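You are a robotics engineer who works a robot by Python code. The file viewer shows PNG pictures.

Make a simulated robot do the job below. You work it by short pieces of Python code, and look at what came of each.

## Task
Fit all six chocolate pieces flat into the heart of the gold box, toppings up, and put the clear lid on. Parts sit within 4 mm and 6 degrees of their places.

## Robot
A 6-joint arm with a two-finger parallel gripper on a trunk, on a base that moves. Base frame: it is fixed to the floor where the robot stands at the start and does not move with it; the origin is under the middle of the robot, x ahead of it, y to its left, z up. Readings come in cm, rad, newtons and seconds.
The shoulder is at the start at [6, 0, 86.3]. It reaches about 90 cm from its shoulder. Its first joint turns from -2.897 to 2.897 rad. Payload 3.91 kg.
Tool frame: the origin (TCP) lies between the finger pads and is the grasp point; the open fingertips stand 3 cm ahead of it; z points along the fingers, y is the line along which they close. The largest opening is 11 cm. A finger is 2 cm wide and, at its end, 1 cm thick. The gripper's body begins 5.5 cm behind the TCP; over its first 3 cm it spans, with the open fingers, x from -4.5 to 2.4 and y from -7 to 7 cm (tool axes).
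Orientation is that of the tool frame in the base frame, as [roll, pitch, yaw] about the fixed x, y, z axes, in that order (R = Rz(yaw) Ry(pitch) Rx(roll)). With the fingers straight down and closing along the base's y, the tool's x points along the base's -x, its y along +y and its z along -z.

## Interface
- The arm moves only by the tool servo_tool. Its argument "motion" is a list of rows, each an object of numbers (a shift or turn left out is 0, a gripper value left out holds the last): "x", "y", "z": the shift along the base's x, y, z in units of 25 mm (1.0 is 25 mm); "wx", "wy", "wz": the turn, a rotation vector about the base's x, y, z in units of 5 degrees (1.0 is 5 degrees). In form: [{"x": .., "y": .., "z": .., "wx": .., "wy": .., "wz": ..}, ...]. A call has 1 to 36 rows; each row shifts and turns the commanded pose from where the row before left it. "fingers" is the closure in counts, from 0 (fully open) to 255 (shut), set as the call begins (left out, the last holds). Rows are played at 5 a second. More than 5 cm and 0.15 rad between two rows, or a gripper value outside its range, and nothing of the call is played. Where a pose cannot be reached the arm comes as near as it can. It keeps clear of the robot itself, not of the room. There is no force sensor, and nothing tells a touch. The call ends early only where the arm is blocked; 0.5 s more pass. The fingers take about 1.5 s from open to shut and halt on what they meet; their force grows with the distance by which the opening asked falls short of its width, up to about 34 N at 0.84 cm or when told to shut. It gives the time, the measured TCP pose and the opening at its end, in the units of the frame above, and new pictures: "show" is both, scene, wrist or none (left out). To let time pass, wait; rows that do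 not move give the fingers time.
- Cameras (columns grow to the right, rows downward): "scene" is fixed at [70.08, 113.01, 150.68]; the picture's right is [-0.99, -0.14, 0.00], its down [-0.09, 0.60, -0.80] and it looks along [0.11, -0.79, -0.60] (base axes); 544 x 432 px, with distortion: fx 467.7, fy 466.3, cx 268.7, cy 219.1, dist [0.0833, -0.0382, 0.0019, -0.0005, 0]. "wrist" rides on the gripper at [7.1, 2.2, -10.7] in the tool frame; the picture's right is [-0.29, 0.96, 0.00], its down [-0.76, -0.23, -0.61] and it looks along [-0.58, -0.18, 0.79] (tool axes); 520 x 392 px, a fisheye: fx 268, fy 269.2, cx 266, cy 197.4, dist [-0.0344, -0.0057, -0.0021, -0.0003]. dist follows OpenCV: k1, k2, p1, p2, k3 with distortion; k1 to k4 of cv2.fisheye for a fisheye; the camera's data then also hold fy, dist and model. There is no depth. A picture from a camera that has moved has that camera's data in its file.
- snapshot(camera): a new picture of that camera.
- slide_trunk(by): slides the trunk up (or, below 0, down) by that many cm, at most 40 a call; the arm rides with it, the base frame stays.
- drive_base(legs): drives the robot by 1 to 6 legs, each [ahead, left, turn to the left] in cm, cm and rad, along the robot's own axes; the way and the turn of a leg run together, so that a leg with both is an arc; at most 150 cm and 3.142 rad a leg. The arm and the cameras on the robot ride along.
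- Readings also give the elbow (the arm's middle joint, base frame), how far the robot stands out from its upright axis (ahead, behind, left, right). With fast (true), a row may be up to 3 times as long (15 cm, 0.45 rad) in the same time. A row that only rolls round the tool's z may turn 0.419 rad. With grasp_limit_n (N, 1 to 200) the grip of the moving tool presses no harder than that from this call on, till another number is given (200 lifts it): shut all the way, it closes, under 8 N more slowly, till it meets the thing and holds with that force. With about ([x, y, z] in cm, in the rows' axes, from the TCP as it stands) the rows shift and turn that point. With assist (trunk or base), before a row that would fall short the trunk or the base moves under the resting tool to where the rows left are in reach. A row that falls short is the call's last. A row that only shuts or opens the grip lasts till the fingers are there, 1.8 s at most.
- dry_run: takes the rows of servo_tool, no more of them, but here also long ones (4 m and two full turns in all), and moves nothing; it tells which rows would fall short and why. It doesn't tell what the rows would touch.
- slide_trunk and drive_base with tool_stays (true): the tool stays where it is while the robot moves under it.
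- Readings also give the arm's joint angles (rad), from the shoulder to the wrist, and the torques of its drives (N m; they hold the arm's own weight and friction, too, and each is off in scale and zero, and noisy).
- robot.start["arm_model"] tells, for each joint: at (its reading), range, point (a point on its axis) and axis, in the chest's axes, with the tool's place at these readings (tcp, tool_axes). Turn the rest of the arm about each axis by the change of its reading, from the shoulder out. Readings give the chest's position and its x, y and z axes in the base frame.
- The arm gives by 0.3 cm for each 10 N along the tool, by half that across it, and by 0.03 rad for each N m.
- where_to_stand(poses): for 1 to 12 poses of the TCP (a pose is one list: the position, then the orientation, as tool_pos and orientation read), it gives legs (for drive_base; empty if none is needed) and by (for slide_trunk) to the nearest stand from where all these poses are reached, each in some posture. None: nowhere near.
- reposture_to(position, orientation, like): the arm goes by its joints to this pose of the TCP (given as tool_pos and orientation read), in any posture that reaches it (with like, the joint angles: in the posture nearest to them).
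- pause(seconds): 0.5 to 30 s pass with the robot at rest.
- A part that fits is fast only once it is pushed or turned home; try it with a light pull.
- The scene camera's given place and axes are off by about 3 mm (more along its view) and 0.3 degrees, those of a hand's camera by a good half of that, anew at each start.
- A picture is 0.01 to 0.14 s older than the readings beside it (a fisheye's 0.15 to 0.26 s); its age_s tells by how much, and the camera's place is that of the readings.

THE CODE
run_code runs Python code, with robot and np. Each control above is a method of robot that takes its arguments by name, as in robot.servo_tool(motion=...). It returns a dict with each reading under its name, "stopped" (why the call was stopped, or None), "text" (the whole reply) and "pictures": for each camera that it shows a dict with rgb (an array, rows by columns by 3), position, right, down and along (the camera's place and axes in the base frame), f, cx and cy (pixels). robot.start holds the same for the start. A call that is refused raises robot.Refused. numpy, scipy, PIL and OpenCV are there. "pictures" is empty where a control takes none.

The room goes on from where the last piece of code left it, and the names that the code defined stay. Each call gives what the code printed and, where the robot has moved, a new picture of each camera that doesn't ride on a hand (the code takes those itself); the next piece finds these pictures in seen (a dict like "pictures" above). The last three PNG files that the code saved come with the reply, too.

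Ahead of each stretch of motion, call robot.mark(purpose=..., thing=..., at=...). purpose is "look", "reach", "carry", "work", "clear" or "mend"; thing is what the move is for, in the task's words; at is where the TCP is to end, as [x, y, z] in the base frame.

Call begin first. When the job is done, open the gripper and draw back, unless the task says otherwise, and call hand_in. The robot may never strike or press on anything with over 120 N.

Request:
begin()

```text
The code runs in /workdir/runs/start0.
t: 0.0
tool_pos: [39.09, 7.42, 113.86]
orientation: [3.141, 0.001, -3.142]
width: 11.03
joint angles: [-0.222, 0.141, 0.0, 0.988, 0.0, 2.011, 0.222]
joint torques: [-0.69, -7.73, 0.01, -7.25, 0.04, 0.04, 0.01]
elbow: [8.03, 0.68, 122.89]
trunk travel left (down, up): [-30.3, 28.7]
robot x, y, heading: [-0.14, 0.24, 0.001]
stands out: [43.8, 29.6, 29.6, 29.6]
chest position: [0.05, -0.05, 86.29]
chest axes: [[1.0, 0.0, -0.0003], [0.0, 1.0, -0.0006], [0.0003, 0.0006, 1.0]]
at 0 s; pictures: scene
```

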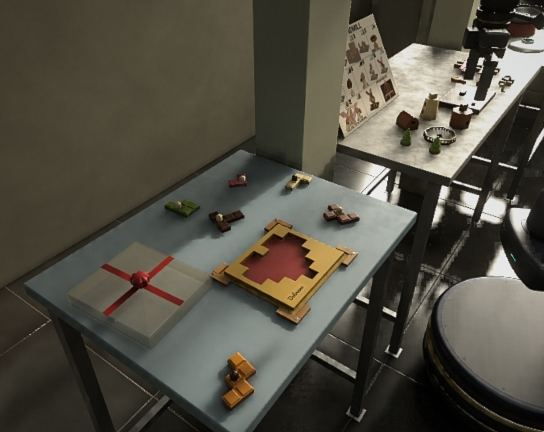

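```python
import cv2, json
from PIL import Image
s=robot.start
print({k:v for k,v in s.items() if k not in('pictures','text')})
a=robot.snapshot(camera='scene'); b=robot.snapshot(camera='wrist')
for r in (a,b):
    for k,p in r['pictures'].items():
        print(k,{kk:vv for kk,vv in p.items() if kk!='rgb'})
sc=a['pictures']['scene']; w0=b['pictures']['wrist']
Image.fromarray(sc['rgb']).crop((0,130,440,432)).resize((1540,1057),Image.LANCZOS).save('sc.png')
Image.fromarray(w0['rgb']).resize((1040,784),Image.LANCZOS).save('w.png')
```

```text
{'stopped': None, 't': 0.0, 'tool_pos': [39.09, 7.42, 113.86], 'orientation': [3.141, 0.001, -3.142], 'width': 11.03, 'joint angles': [-0.222, 0.141, 0.0, 0.988, 0.0, 2.011, 0.222], 'joint torques': [-0.69, -7.73, 0.01, -7.25, 0.04, 0.04, 0.01], 'elbow': [8.03, 0.68, 122.89], 'trunk travel left (down, up)': [-30.3, 28.7], 'robot x, y, heading': [-0.14, 0.24, 0.001], 'stands out': [43.8, 29.6, 29.6, 29.6], 'chest position': [0.05, -0.05, 86.29], 'chest axes': [[1.0, 0.0, -0.0003], [0.0, 1.0, -0.0006], [0.0003, 0.0006, 1.0]], 'arm_model': {'at': [-0.22148, 0.14137, 0.0, 0.98733, 0.0, 2.00992, 0.22148], 'range': [[-2.86234, 2.86234], [-1.46608, 2.05949], [0.0, 0.0], [0.03491, 2.6529], [-2.86234, 2.86234], [-2.00713, 2.00713], [-3.00197, 3.00197]], 'point': [[5.98, -0.04, -16.55], [5.98, -0.05, 0.02], [7.47, 0.28, 10.83], [8.07, 0.4, 36.48], [18.81, 2.82, 38.37], [38.95, 7.35, 48.15], [38.97, 7.36, 41.15]], 'axis': [[0.0003, 0.0006, -1.0], [-0.2196, 0.9756, 0.0005], [0.0, 0.0, 0.0], [-0.2196, 0.9756, 0.0005], [0.8817, 0.1983, 0.4281], [-0.2196, 0.9756, 0.0004], [0.0031, 0.0011, -1.0]], 'slides': [False, False, False, False, False, False, False], 'tcp': [39.01, 7.37, 27.65], 'tool_axes': [[-1.0, 0.0001, -0.0031], [0.0001, 1.0, 0.0011], [0.0031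, 0.0011, -1.0]]}}
scene {'position': array([ 70.08, 113.01, 150.68]), 'right': array([-0.9898, -0.1423,  0.    ]), 'down': array([-0.0857,  0.5958, -0.7985]), 'along': array([ 0.1137, -0.7904, -0.6019]), 'f': 467.7, 'cx': 268.7, 'cy': 219.1, 'fy': 466.3, 'dist': array([ 0.0833, -0.0382,  0.0019, -0.0005,  0.    ]), 'model': 'radial', 'age_s': 0.028}
wrist {'position': array([ 31.86,   9.8 , 124.55]), 'right': array([0.2916, 0.9565, 0.0012]), 'down': array([ 0.7575, -0.2317,  0.6103]), 'along': array([ 0.584 , -0.1771, -0.7922]), 'f': 268.0, 'cx': 266.0, 'cy': 197.4, 'fy': 269.2, 'dist': array([-0.0344, -0.0057, -0.0021, -0.0003]), 'model': 'fisheye', 'age_s': 0.249}
at 0 s; pictures: sc.png, w.png
```

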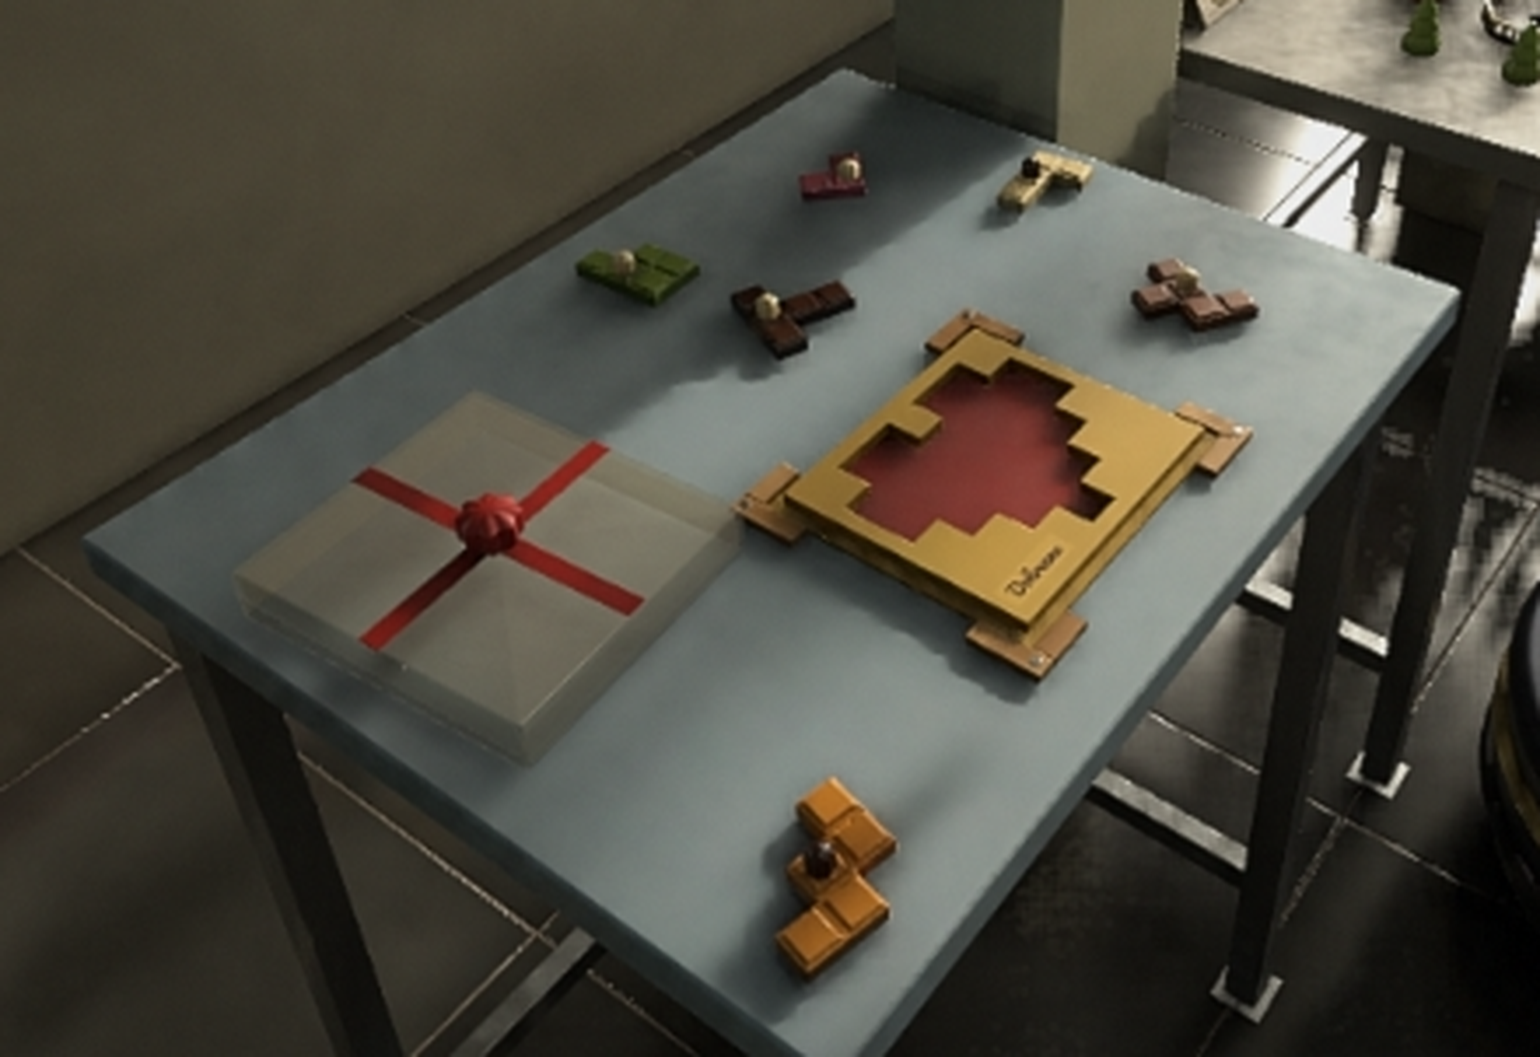

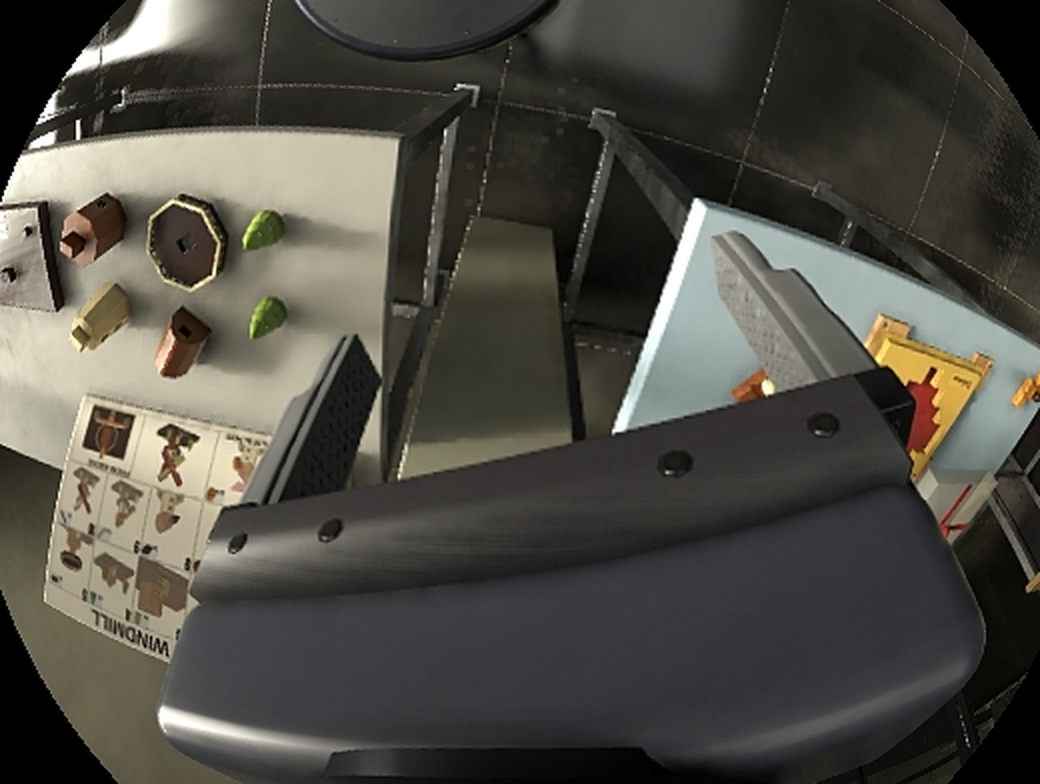

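```python
from scipy.spatial.transform import Rotation as Rot
from scipy.optimize import least_squares
def camR(p):
    R=np.stack([p['right'],p['down'],p['along']],1).astype(float)
    u,_,vt=np.linalg.svd(R); return u@vt
def K(p): return np.array([[p['f'],0,p['cx']],[0,p['fy'],p['cy']],[0,0,1.]])
def rays(p,uv):
    uv=np.array(uv,float).reshape(-1,1,2)
    if p['model']=='fisheye': n=cv2.fisheye.undistortPoints(uv,K(p),np.array(p['dist'],float))
    else: n=cv2.undistortPoints(uv,K(p),np.array(p['dist'],float))
    n=n.reshape(-1,2); d=np.c_[n,np.ones(len(n))]@camR(p).T
    return d/np.linalg.norm(d,axis=1)[:,None]
def proj(p,X):
    X=np.array(X,float).reshape(-1,3); c=(X-p['position'])@camR(p)
    if p['model']=='fisheye':
        r=np.hypot(c[:,0],c[:,1])+1e-12; th=np.arctan2(r,c[:,2]); k=p['dist']
        td=th*(1+k[0]*th**2+k[1]*th**4+k[2]*th**6+k[3]*th**8)
        return np.c_[p['f']*td*c[:,0]/r+p['cx'],p['fy']*td*c[:,1]/r+p['cy']]
    x=c[:,0]/c[:,2];y=c[:,1]/c[:,2];k1,k2,p1,p2,k3=p['dist'];r2=x*x+y*y
    g=1+k1*r2+k2*r2**2+k3*r2**3
    return np.c_[p['f']*(x*g+2*p1*x*y+p2*(r2+2*x*x))+p['cx'],p['fy']*(y*g+p1*(r2+2*y*y)+2*p2*x*y)+p['cy']]
def onz(p,uv,z):
    d=rays(p,uv); t=(z-p['position'][2])/d[:,2]; return p['position']+d*t[:,None]
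def tri(obs):
    A=np.zeros((3,3));b=np.zeros(3)
    for p,uv in obs:
        d=rays(p,uv)[0];M=np.eye(3)-np.outer(d,d);A+=M;b+=M@p['position']
    X=np.linalg.solve(A,b); return X,[np.round(proj(p,X)[0]-uv,1) for p,uv in obs]
np.set_printoptions(precision=2,suppress=True,linewidth=150)
def S(u,v): return ((u+.5)/3.5-.5,(v+.5)/3.5-.5+130)
print(tri([(sc,S(1459,290)),(w0,(697/2,199/2))]))
print(tri([(sc,S(1184,275)),(w0,(768/2,386/2))]))
print(tri([(sc,S(1252,430)),(w0,(880/2,314/2))]))
print(tri([(sc,S(1040,677)),(w0,(992/2,361/2))]))
def crop(p,x0,y0,x1,y1,k,name,gam=1.0):
    im=p['rgb'] if isinstance(p,dict) else p
    if gam!=1: im=(255*(im/255.)**gam).astype(np.uint8)
    Image.fromarray(im).crop((x0,y0,x1,y1)).resize(((x1-x0)*k,(y1-y0)*k),Image.BICUBIC).save(name)
crop(w0,320,80,520,300,5,'w.png')
```

```text
(array([47.45, 18.77, 84.31]), [array([3.1, 1.6]), array([-0.7,  4.7])])
(array([66.24, 22.99, 86.54]), [array([1.9, 2. ]), array([-0.6,  3.3])])
(array([61.8 , 36.52, 85.29]), [array([1.9, 1.4]), array([-0.4,  2.4])])
(array([72.84, 57.18, 85.23]), [array([1.2, 1. ]), array([-0.2,  1. ])])
at 0 s; pictures: w.png
```

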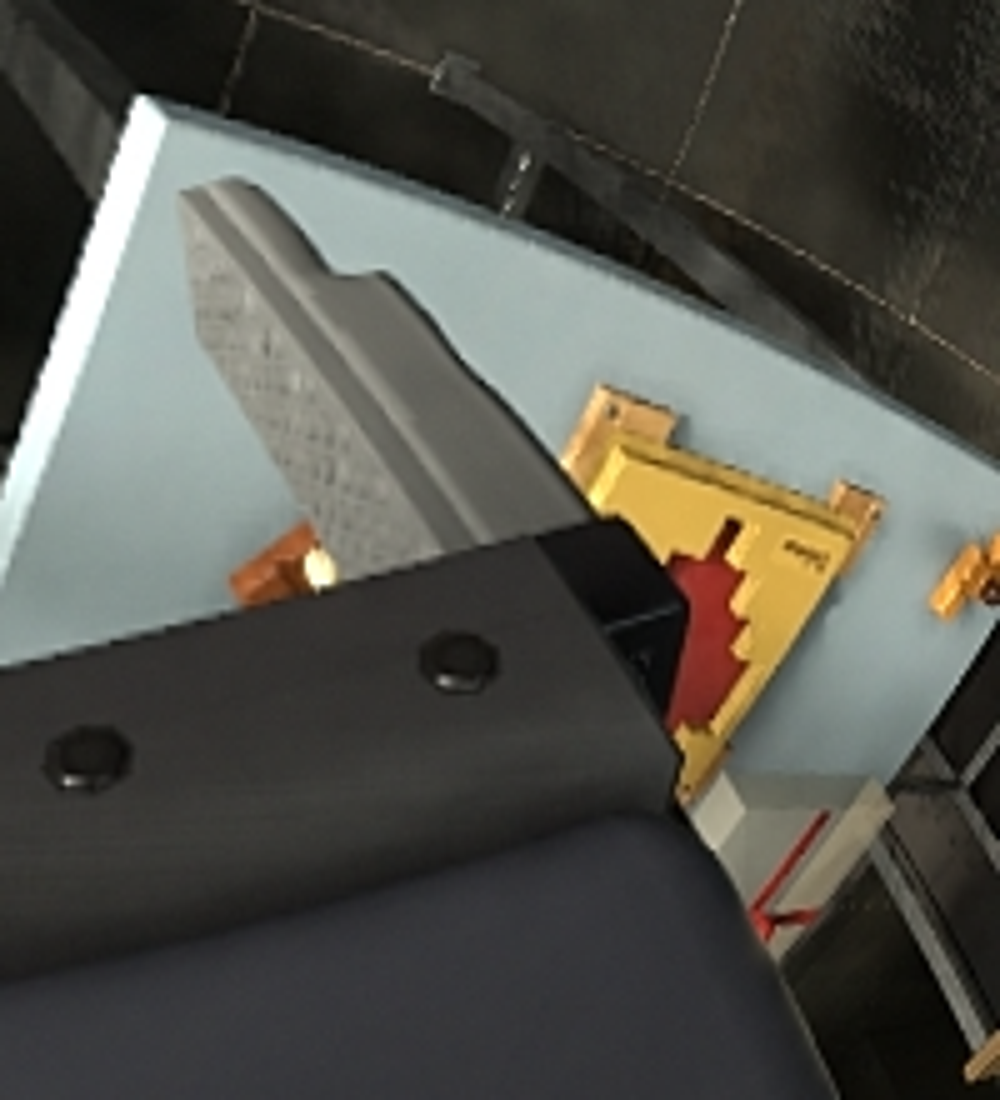

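```python
def ortho(p,c,half,z,ppc,ang=0,grid=None,gam=1.0):
    # picture: up = direction ang in base, right = ang-90deg
    hx,hy=half if hasattr(half,'__len__') else (half,half)
    W=int(2*hx*ppc);H=int(2*hy*ppc)
    u,v=np.meshgrid((np.arange(W)+.5)/ppc-hx,hy-(np.arange(H)+.5)/ppc)
    f=np.array([np.cos(ang),np.sin(ang)]);r=np.array([np.sin(ang),-np.cos(ang)])
    X=np.stack([c[0]+u*r[0]+v*f[0],c[1]+u*r[1]+v*f[1],np.full_like(u,z)],-1).reshape(-1,3)
    q=proj(p,X).reshape(H,W,2).astype(np.float32)
    im=cv2.remap(p['rgb'],q[...,0],q[...,1],cv2.INTER_CUBIC)
    if gam!=1: im=(255*(im/255.)**gam).astype(np.uint8)
    return im
pts=[S(1459,290),S(843,70),S(83,540),S(770,1050),S(860,1050)]
print(onz(sc,pts,84.5))
im=ortho(sc,(85,42),50,85.5,12,0,gam=.7)
Image.fromarray(im).save('o.png')
print('legs',onz(sc,[S(1250,1010),S(1378,783)],0))
print('pillar',onz(sc,[S(895,90),S(1058,145),S(1175,195)],84.5))
```

```text
[[ 48.16  18.48  84.5 ]
 [ 95.56  -6.23  84.5 ]
 [126.94  53.69  84.5 ]
 [ 82.38  77.6   84.5 ]
 [ 78.67  77.08  84.5 ]]
legs [[53.09 21.83  0.  ]
 [38.93 -6.73  0.  ]]
pillar [[90.7  -3.51 84.5 ]
 [76.73  3.27 84.5 ]
 [67.53  9.19 84.5 ]]
at 0 s; pictures: o.png
```

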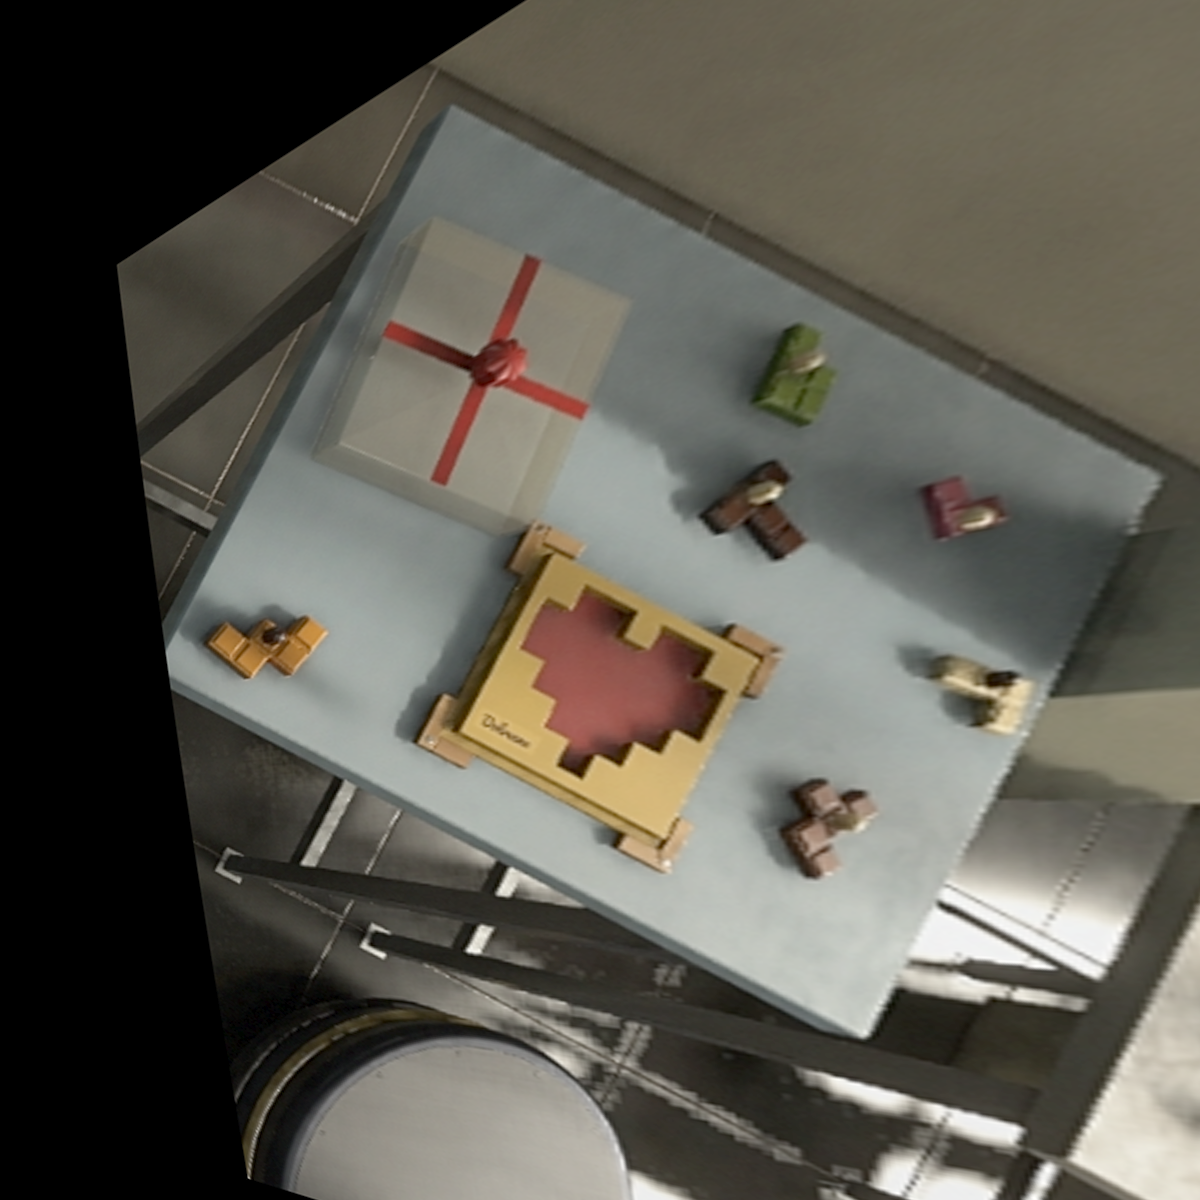

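```python
ANG=np.radians(-27.5)
# average several scene pictures to cut the grain
ims=[robot.snapshot(camera='scene')['pictures']['scene']['rgb'].astype(float) for i in range(8)]
sc0=dict(sc); sc0['rgb']=np.clip(np.mean(ims,0),0,255).astype(np.uint8)
def O(u,v): return (85+50-v/12, 42+50-u/12)
P0={'W':O(268,645),'P':O(795,378),'T':O(755,508),'V':O(960,510),'L':O(985,692),'F':O(828,828)}
tiles=[ortho(sc0,c,6,85.7,40,ANG,gam=.6) for c in P0.values()]
Image.fromarray(np.vstack([np.hstack(tiles[:3]),np.hstack(tiles[3:])])).save('pcs.png')
Image.fromarray(ortho(sc0,O(610,690),15,86.5,36,ANG,gam=.7)).save('box.png')
Image.fromarray(ortho(sc0,(87,37),(38,30),85.5,16,ANG,gam=.7)).save('o.png')
print(P0)
```

```text
{'W': (81.25, 69.66666666666667), 'P': (103.5, 25.75), 'T': (92.66666666666666, 29.083333333333336), 'V': (92.5, 12.0), 'L': (77.33333333333334, 9.916666666666671), 'F': (66.0, 23.0)}
at 0 s; pictures: pcs.png, box.png, o.png
```

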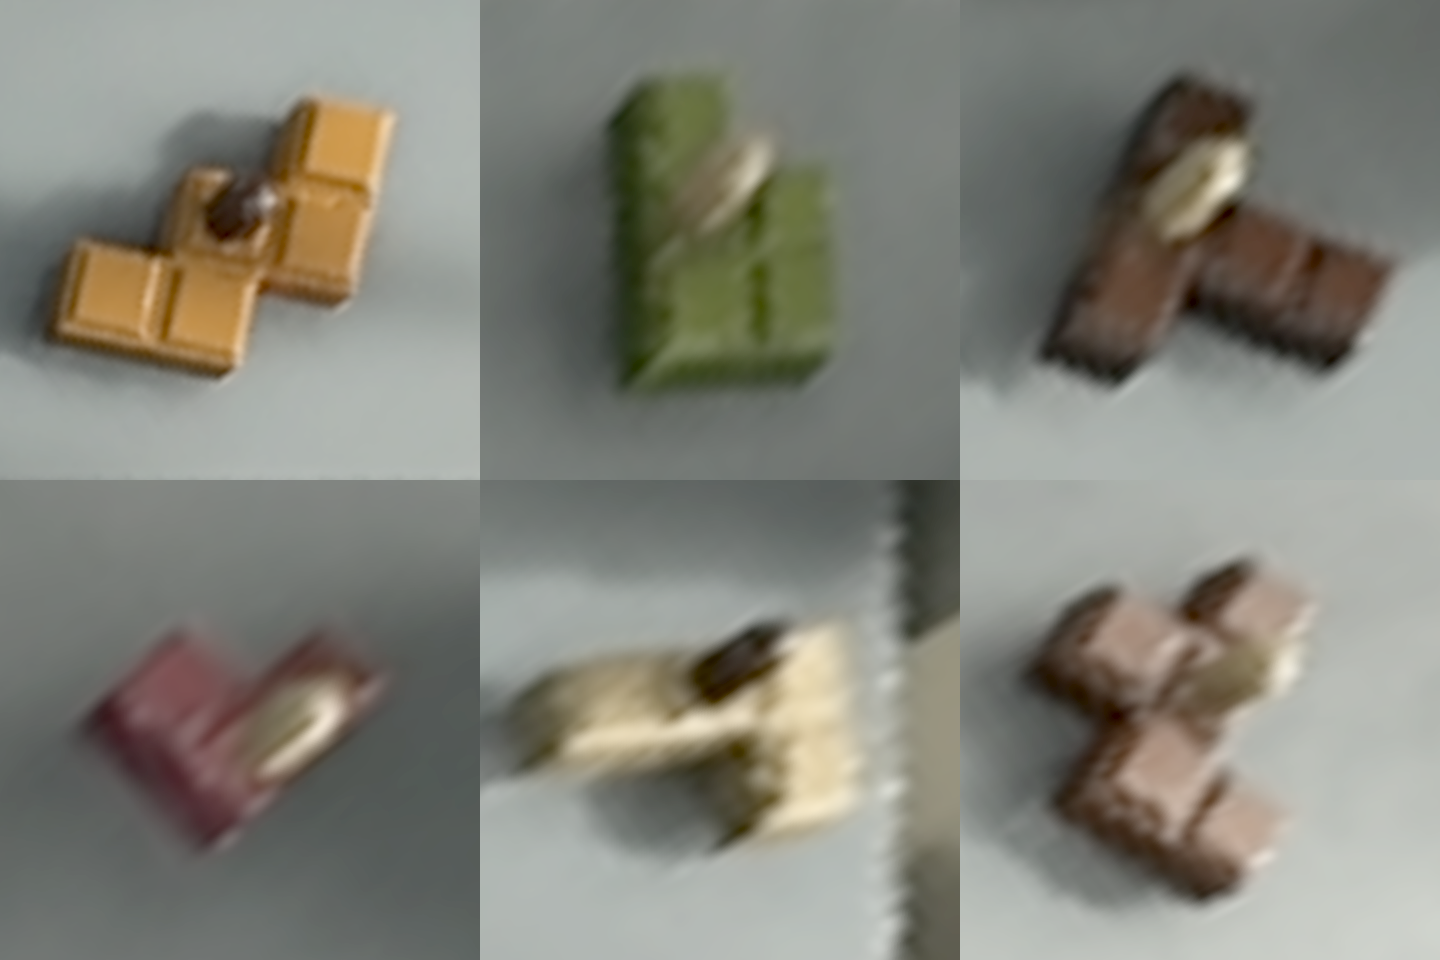

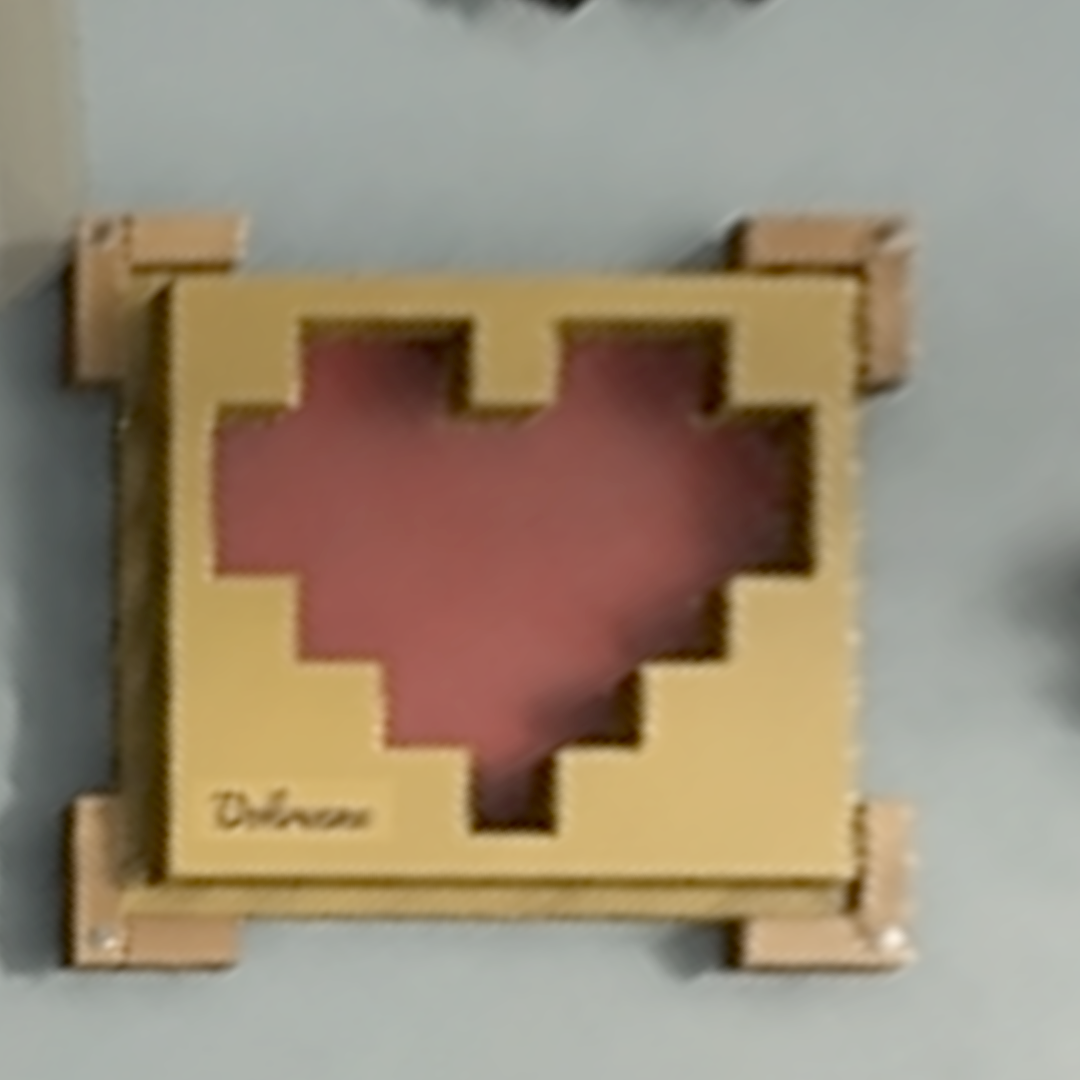

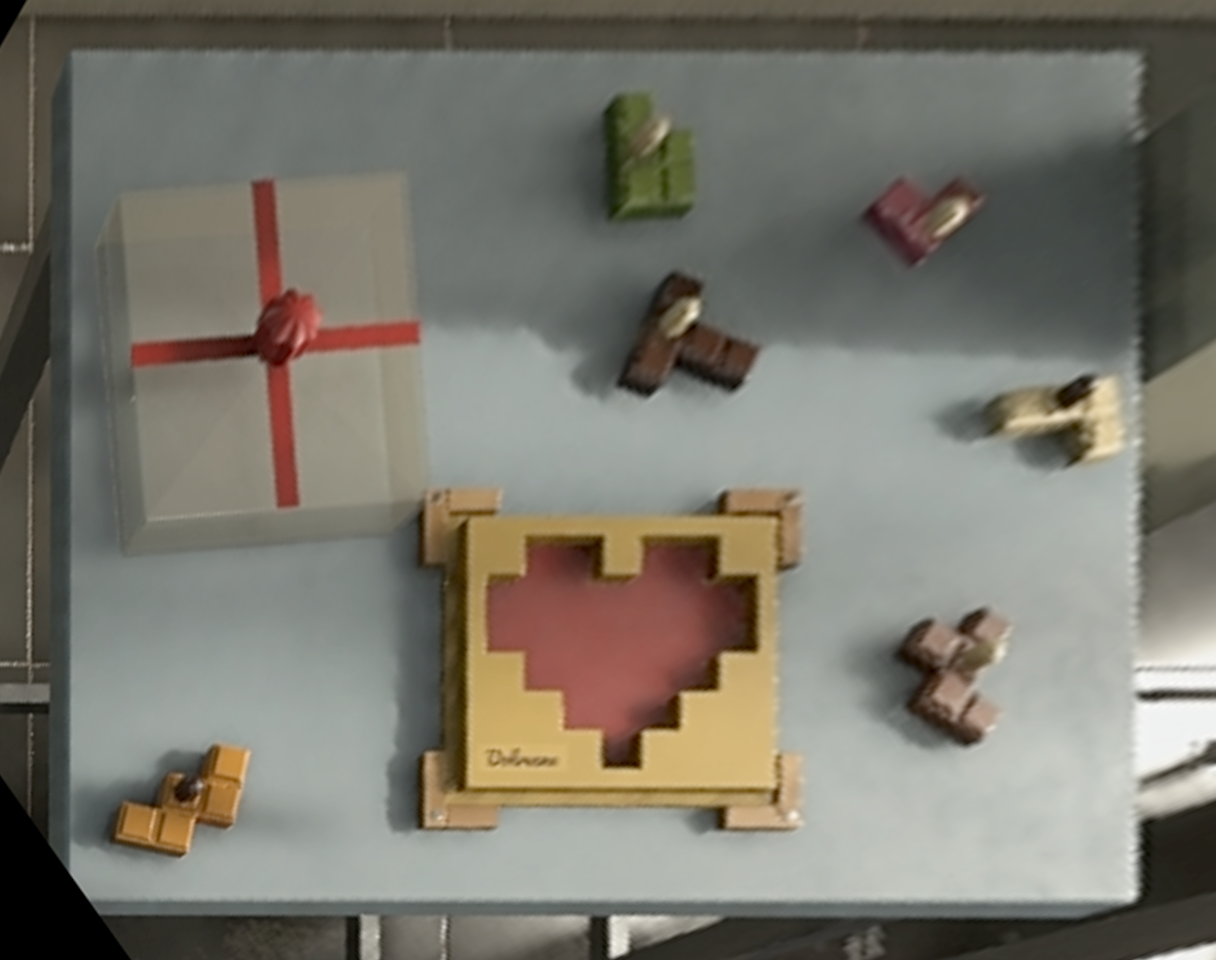

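```python
heart={(c,r) for r,cs in {5:[1,2,4,5],4:range(7),3:range(7),2:range(1,6),1:range(2,5),0:[3]}.items() for c in cs}
# cells relative to the topping's cell
SH={'W':[(0,0),(-1,-1),(0,-1),(1,0),(1,1)],
    'P':[(0,0),(0,1),(0,-1),(1,0),(1,-1)],
    'T':[(0,0),(0,1),(0,-1),(1,0),(2,0)],
    'V':[(0,0),(1,0),(0,1)],
    'L':[(0,0),(-1,0),(1,0),(1,-1)],
    'F':[(0,0),(0,1),(0,-1),(-1,0),(1,-1)]}
def rotc(cs,k):
    for _ in range(k%4): cs=[(-y,x) for x,y in cs]
    return cs
def solve(free,left,cur,out):
    if not left: out.append(dict(cur)); return
    t=min(free)
    for n in left:
        for k in range(4):
            cs=rotc(SH[n],k)
            for a in cs:
                o=(t[0]-a[0],t[1]-a[1]); pl={(x+o[0],y+o[1]) for x,y in cs}
                if pl<=free: solve(free-pl,[m for m in left if m!=n],cur+[(n,(o,k))],out)
sols=[];solve(heart,list(SH),[],sols)
for so in sols:
    g=[[' ']*7 for _ in range(6)]
    for n,(o,k) in so.items():
        for x,y in rotc(SH[n],k): g[5-y-o[1]][x+o[0]]=n if (x,y)==(0,0) else n.lower()
    print(so);print('\n'.join(' '.join(r) for r in g))
fv=np.array([np.cos(ANG),np.sin(ANG)]);ru=np.array([np.sin(ANG),-np.cos(ANG)]);C0=np.array([87,37.])
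def UV(X): X=np.array(X,float)[...,:2]-C0; return np.stack([X@ru,X@fv],-1)
def XY(u,v): return C0+u*ru+v*fv
print('pillar foot',UV(onz(w0,[(472/2,215/2),(552/2,228/2)],0)))
print('legs',UV(onz(w0,[(603/2,118/2),(822/2,190/2)],0)),UV(onz(sc,[S(1250,1010)],0)))
print('scene cam',UV(sc['position']),'pillar rays',UV(onz(sc,[S(895,90),S(1058,145),S(1175,195)],84.5)))
print('table',UV(onz(sc,pts,84.5)))
Image.fromarray(ortho(w0,(40,30),100,0,5,0,gam=.5)).save('floor.png')
crop(sc0,230,0,544,432,3,'sc.png',.6)
```

```text
{'L': ((1, 3), 2), 'F': ((2, 2), 1), 'V': ((1, 5), 3), 'T': ((4, 4), 2), 'W': ((4, 1), 2), 'P': ((5, 4), 0)}
  V v   t p  
l v t t T P p
l L l f t p p
  f F f w w  
    f w W    
      w      
pillar foot [[56.19  6.8 ]
 [36.44  6.79]]
legs [[ 30.48 -22.83]
 [-30.33 -21.98]] [[ 29.12 -23.07]]
scene cam [-59.61 -50.11] pillar rays [[34.22 21.99]
 [34.67  6.47]
 [33.66 -4.43]]
table [[ 34.36 -25.9 ]
 [ 34.39  27.55]
 [-33.25  27.72]
 [-33.87 -22.85]
 [-31.71 -25.9 ]]
at 0 s; pictures: floor.png, sc.png
```

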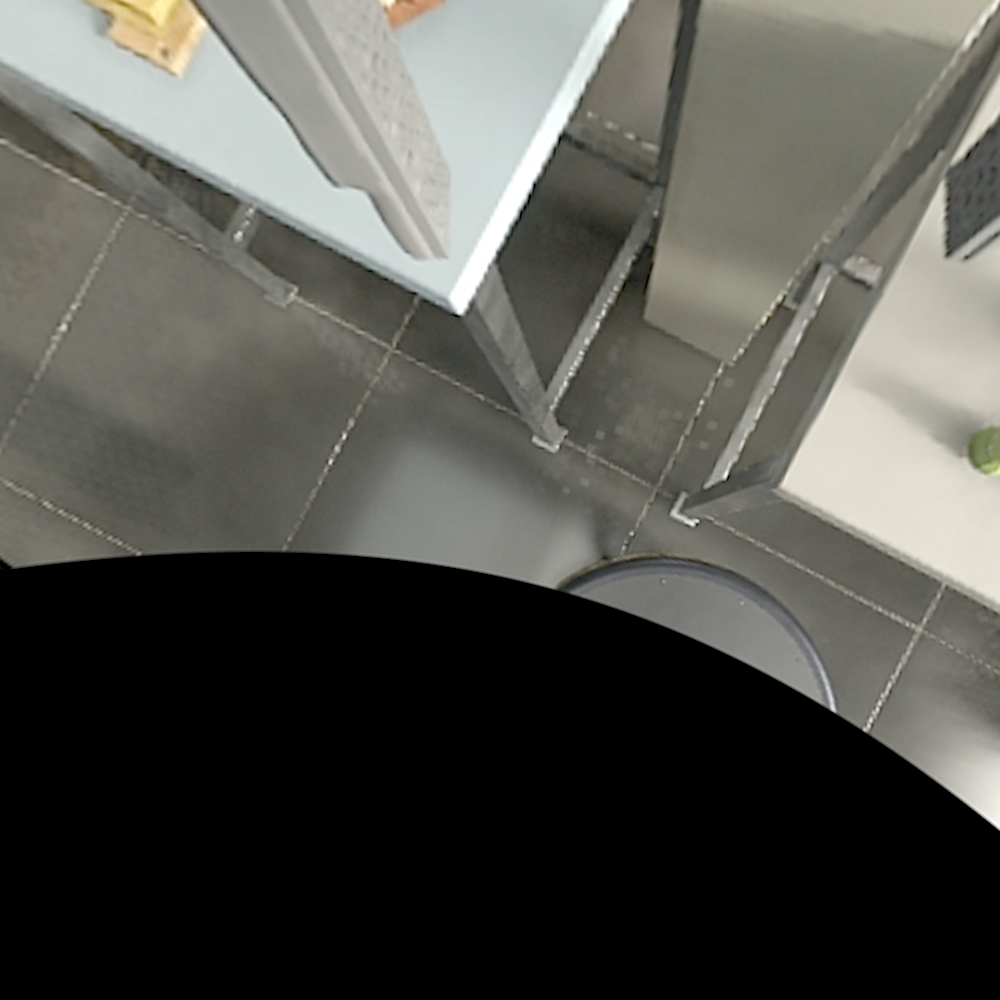

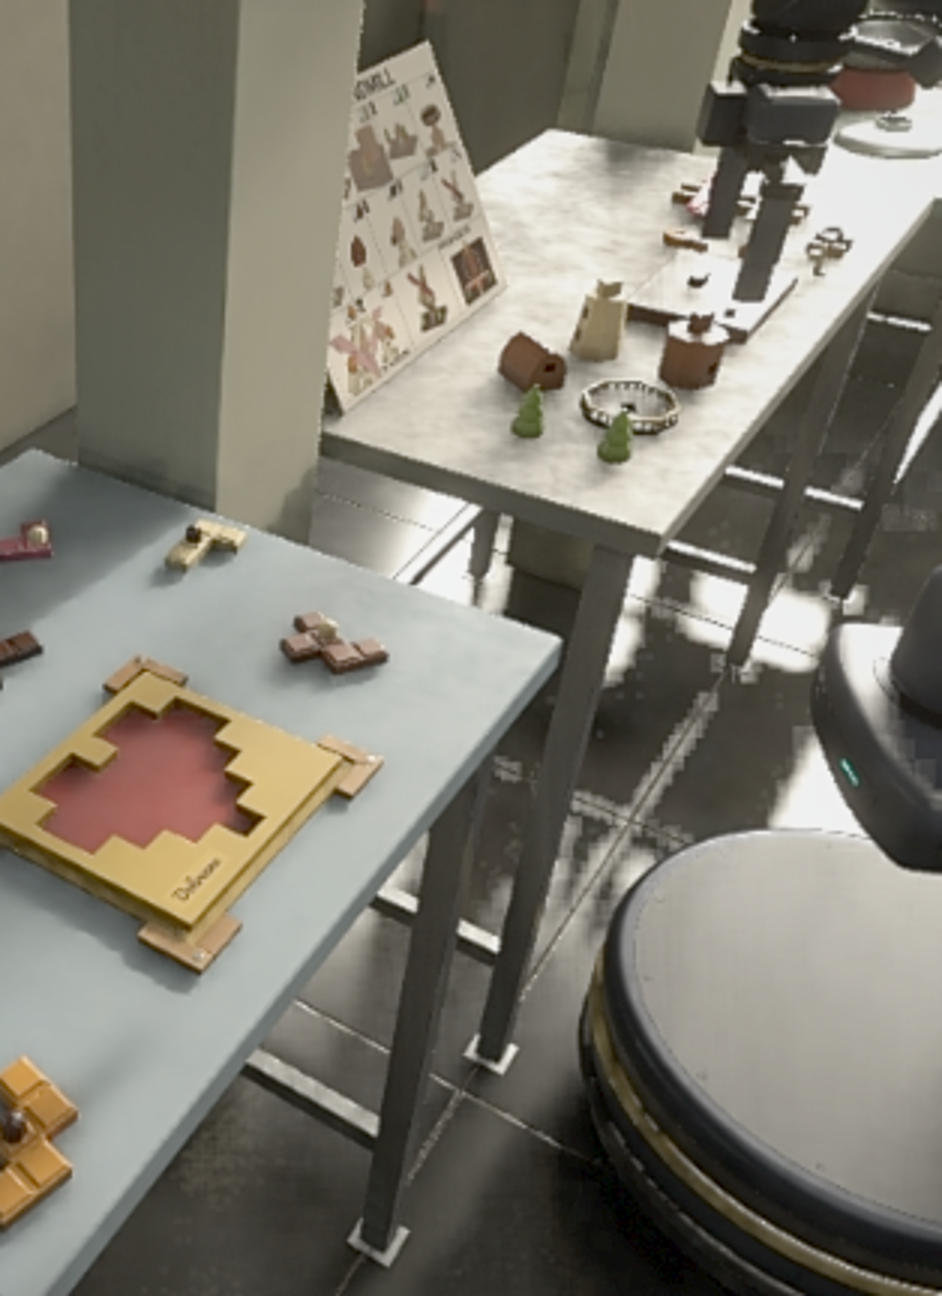

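```python
print('chest front',onz(sc,[(500.7,233),(508,209),(522,283)],70), onz(sc,[(500.7,233)],66))
th=ANG
d=XY(1.5,-61.5)
sinc=np.sin(th/2)/(th/2)
al=Rot.from_euler('z',-th/2).as_matrix()[:2,:2]@d/sinc
print(d,al)
tgt=XY(1.5-7.4,-51+39.1)
robot.mark(purpose='reach',thing='chocolate pieces on the blue table',at=[float(tgt[0]),float(tgt[1]),113.9])
r=robot.slide_trunk(by=21,tool_stays=True); print(r['text'])
r=robot.drive_base(legs=[[float(al[0]),float(al[1]),float(th)]]); print(r['text'])
print(UV(r['robot x, y, heading'][:2]))
VIEWS={}
def snap(name,n=3,cam='wrist'):
    rs=[robot.snapshot(camera=cam) for i in range(n)]
    p=dict(rs[-1]['pictures'][cam])
    p['rgb']=np.clip(np.mean([x['pictures'][cam]['rgb'].astype(float) for x in rs],0)+.5,0,255).astype(np.uint8)
    p['rd']={k:v for k,v in rs[-1].items() if k not in('pictures',)}
    VIEWS[name]=p; return p
def show(p,name='w.png',k=2,gam=.8): crop(p,0,0,p['rgb'].shape[1],p['rgb'].shape[0],k,name,gam)
p=snap('a0'); show(p); print(p['rd'])
```

```text
chest front [[22.12  4.23 70.  ]
 [17.35 -7.74 70.  ]
 [21.95 23.49 70.  ]] [[19.74 -1.16 66.  ]]
[31.76 64.07] [15.77 70.45]
t: 3.6
tool_pos: [39.13, 7.6, 113.79]
orientation: [3.141, 0.001, -3.142]
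width: 11.03
joint angles: [-0.223, 0.122, 0.0, 1.642, 0.0, 1.375, 0.223]
joint torques: [-0.68, -7.84, -0.04, -7.66, 0.06, 0.11, -0.01]
elbow: [7.51, 0.02, 143.53]
trunk travel left (down, up): [-51.3, 7.7]
robot x, y, heading: [-0.14, 0.24, 0.001]
stands out: [43.7, 29.6, 29.6, 29.6]
chest position: [0.04, 0.03, 107.34]
chest axes: [[1.0, 0.0, -0.0003], [0.0, 1.0, -0.0006], [0.0003, 0.0006, 1.0]]
t: 7.6
tool_pos: [69.77, 51.94, 113.87]
orientation: [3.141, 0.002, 2.661]
width: 11.03
joint angles: [-0.222, 0.122, 0.0, 1.639, -0.002, 1.379, 0.223]
joint torques: [-0.82, -7.26, -0.07, -7.35, 0.11, 0.0, -0.01]
elbow: [38.44, 60.23, 143.8]
trunk travel left (down, up): [-51.2, 7.8]
robot x, y, heading: [31.48, 63.26, -0.477]
stands out: [43.7, 29.6, 29.6, 29.6]
chest position: [31.61, 63.43, 107.17]
chest axes: [[0.887, -0.4617, -0.0003], [0.4617, 0.887, -0.0004], [0.0004, 0.0003, 1.0]]
[  2.34 -61.37]
{'stopped': None, 'text': 'taken', 'taken': ''}
at 8 s; pictures: scene, w.png
```

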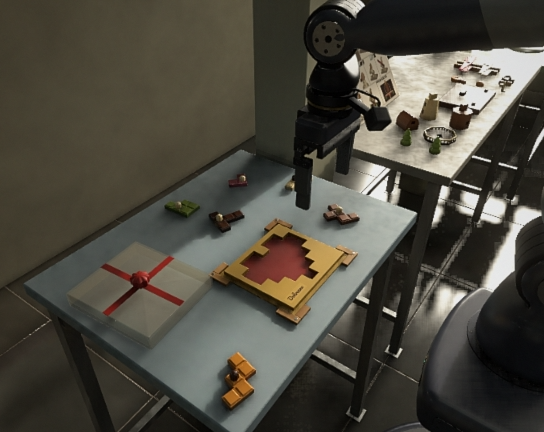

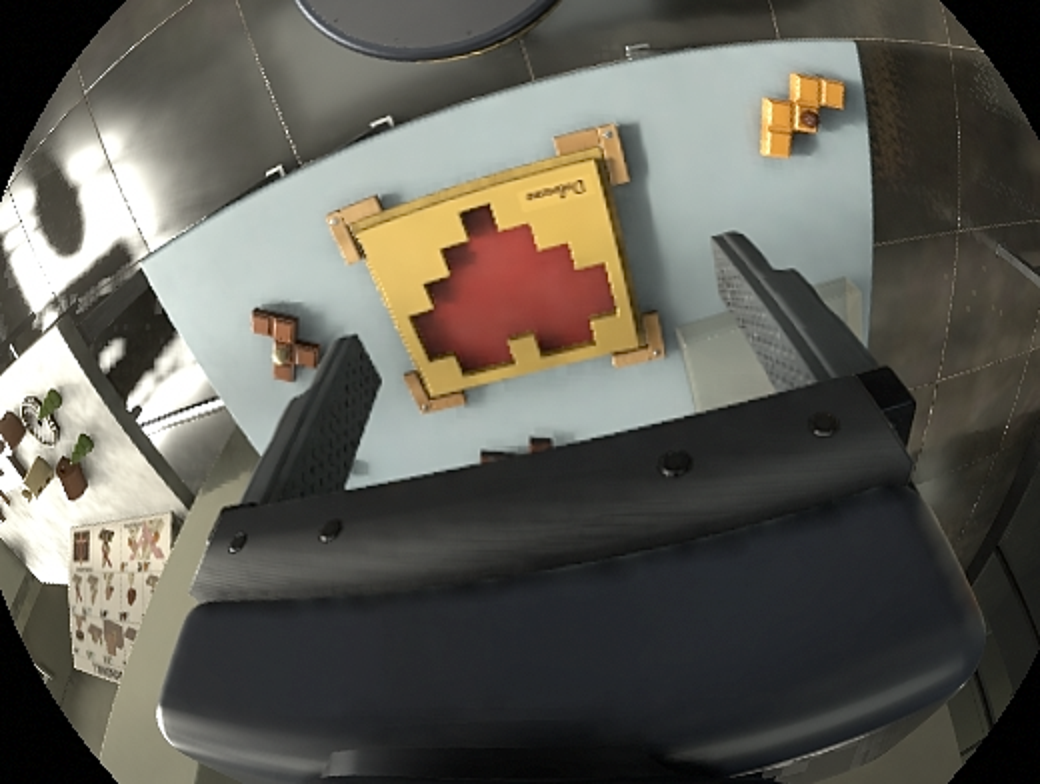

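```python
s1=seen['scene']
edge=[(418,392),(422,368),(432,345),(445,322),(458,303),(470,293)]
for z in (84,87,91): print(z,UV(onz(s1,edge,z)).tolist())
e0=[(500.7,233),(502,218),(508,209),(505,255),(522,283)]
for z in (63,66,70): print(z,onz(sc,e0,z)[:,:2].round(1).tolist())
crop(s1,380,200,544,432,4,'sc.png',.5)
Image.fromarray(ortho(p,XY(0,-10),(36,22),86.5,18,ANG,gam=.8)).save('o.png')
```

```text
84 [[-10.761795589762677, -43.87703295258093], [-6.161831297087204, -42.79143621167396], [-0.6796198711403191, -42.48389492573266], [5.6840901143452305, -42.56384784759318], [11.697845621333915, -42.96317500366054], [15.658305043166068, -43.970729038119394]]
87 [[-12.959476062356138, -44.15726851512395], [-8.566468771450698, -43.12051385914081], [-3.330907529634603, -42.82680916374877], [2.746492768441583, -42.903164923557966], [8.489683390592752, -43.284525950828055], [12.271957775449847, -44.24674911990933]]
91 [[-15.88971669248073, -44.53091593184798], [-11.772652070602012, -43.55928405576327], [-6.8659577409602965, -43.28402814777023], [-1.170303692763282, -43.355587691511005], [4.212133749604524, -43.71299388038473], [7.756828085161545, -44.61477589562925]]
63 [[18.0, -5.2], [15.8, -13.0], [12.8, -18.2], [19.2, 4.9], [17.8, 15.7]]
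66 [[19.7, -1.2], [17.6, -8.7], [14.7, -13.7], [21.0, 8.6], [19.6, 19.0]]
70 [[22.1, 4.2], [20.1, -2.9], [17.4, -7.7], [23.3, 13.5], [22.0, 23.5]]
at 8 s; pictures: sc.png, o.png
```

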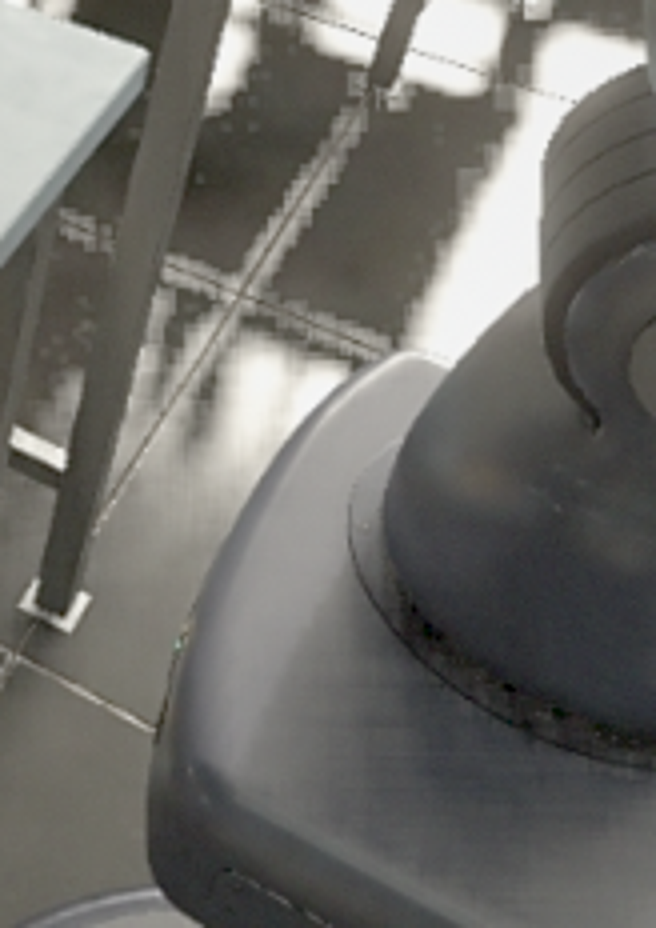

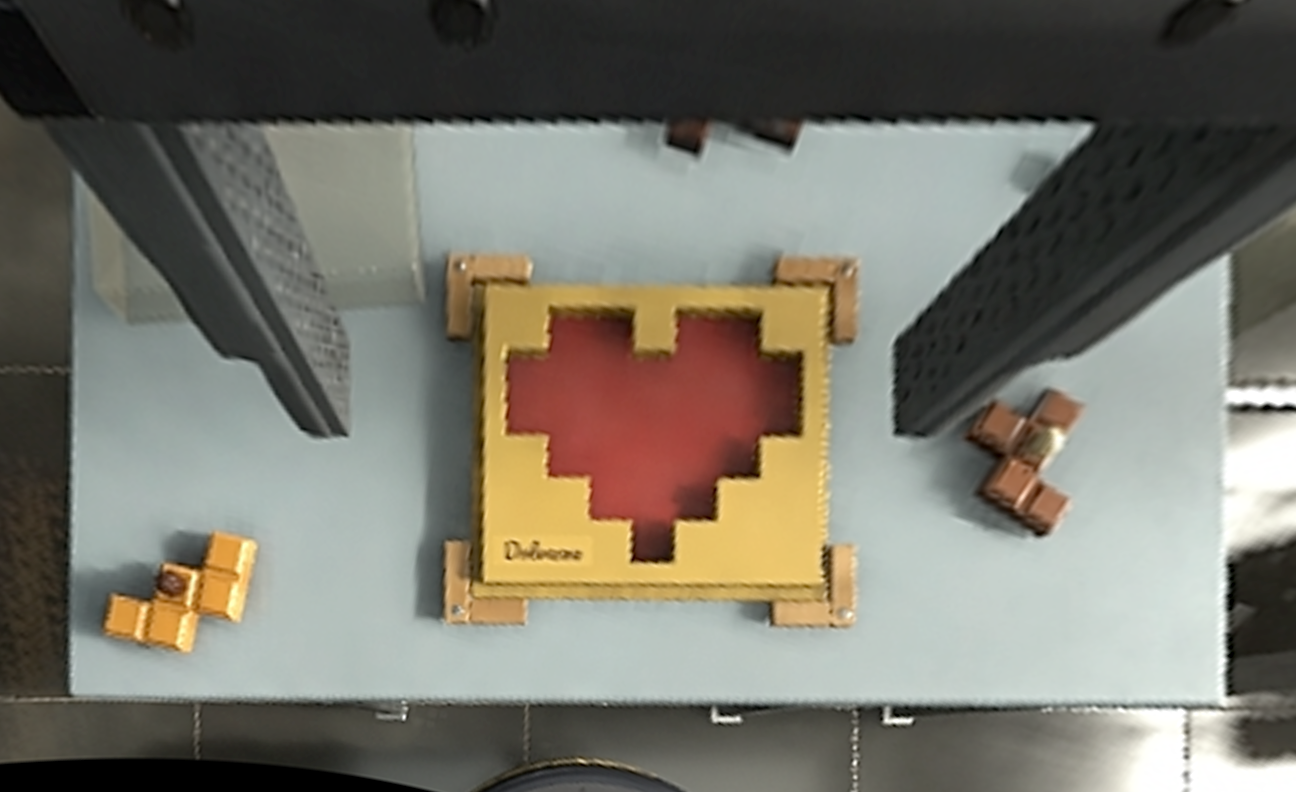

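```python
r=robot.drive_base(legs=[[10.5,0,0]]); print(r['text'])
print(UV(r['robot x, y, heading'][:2]))
LAST=r
p=snap('a1'); show(p)
Image.fromarray(ortho(p,XY(0,-5),(36,24),86.5,18,ANG,gam=.8)).save('o.png')
```

```text
t: 8.8
tool_pos: [78.89, 47.23, 113.94]
orientation: [3.141, 0.004, 2.661]
width: 11.03
joint angles: [-0.223, 0.119, 0.0, 1.641, 0.0, 1.379, 0.223]
joint torques: [-0.22, -6.49, -0.01, -7.58, 0.04, -0.08, -0.02]
elbow: [47.2, 55.3, 143.45]
trunk travel left (down, up): [-51.2, 7.8]
robot x, y, heading: [40.75, 58.44, -0.482]
stands out: [43.5, 29.6, 29.6, 29.6]
chest position: [40.8, 58.65, 107.3]
chest axes: [[0.8871, -0.4616, 0.0004], [0.4616, 0.8871, -0.0006], [-0.0001, 0.0007, 1.0]]
[  2.34 -50.92]
at 9 s; pictures: scene, w.png, o.png
```

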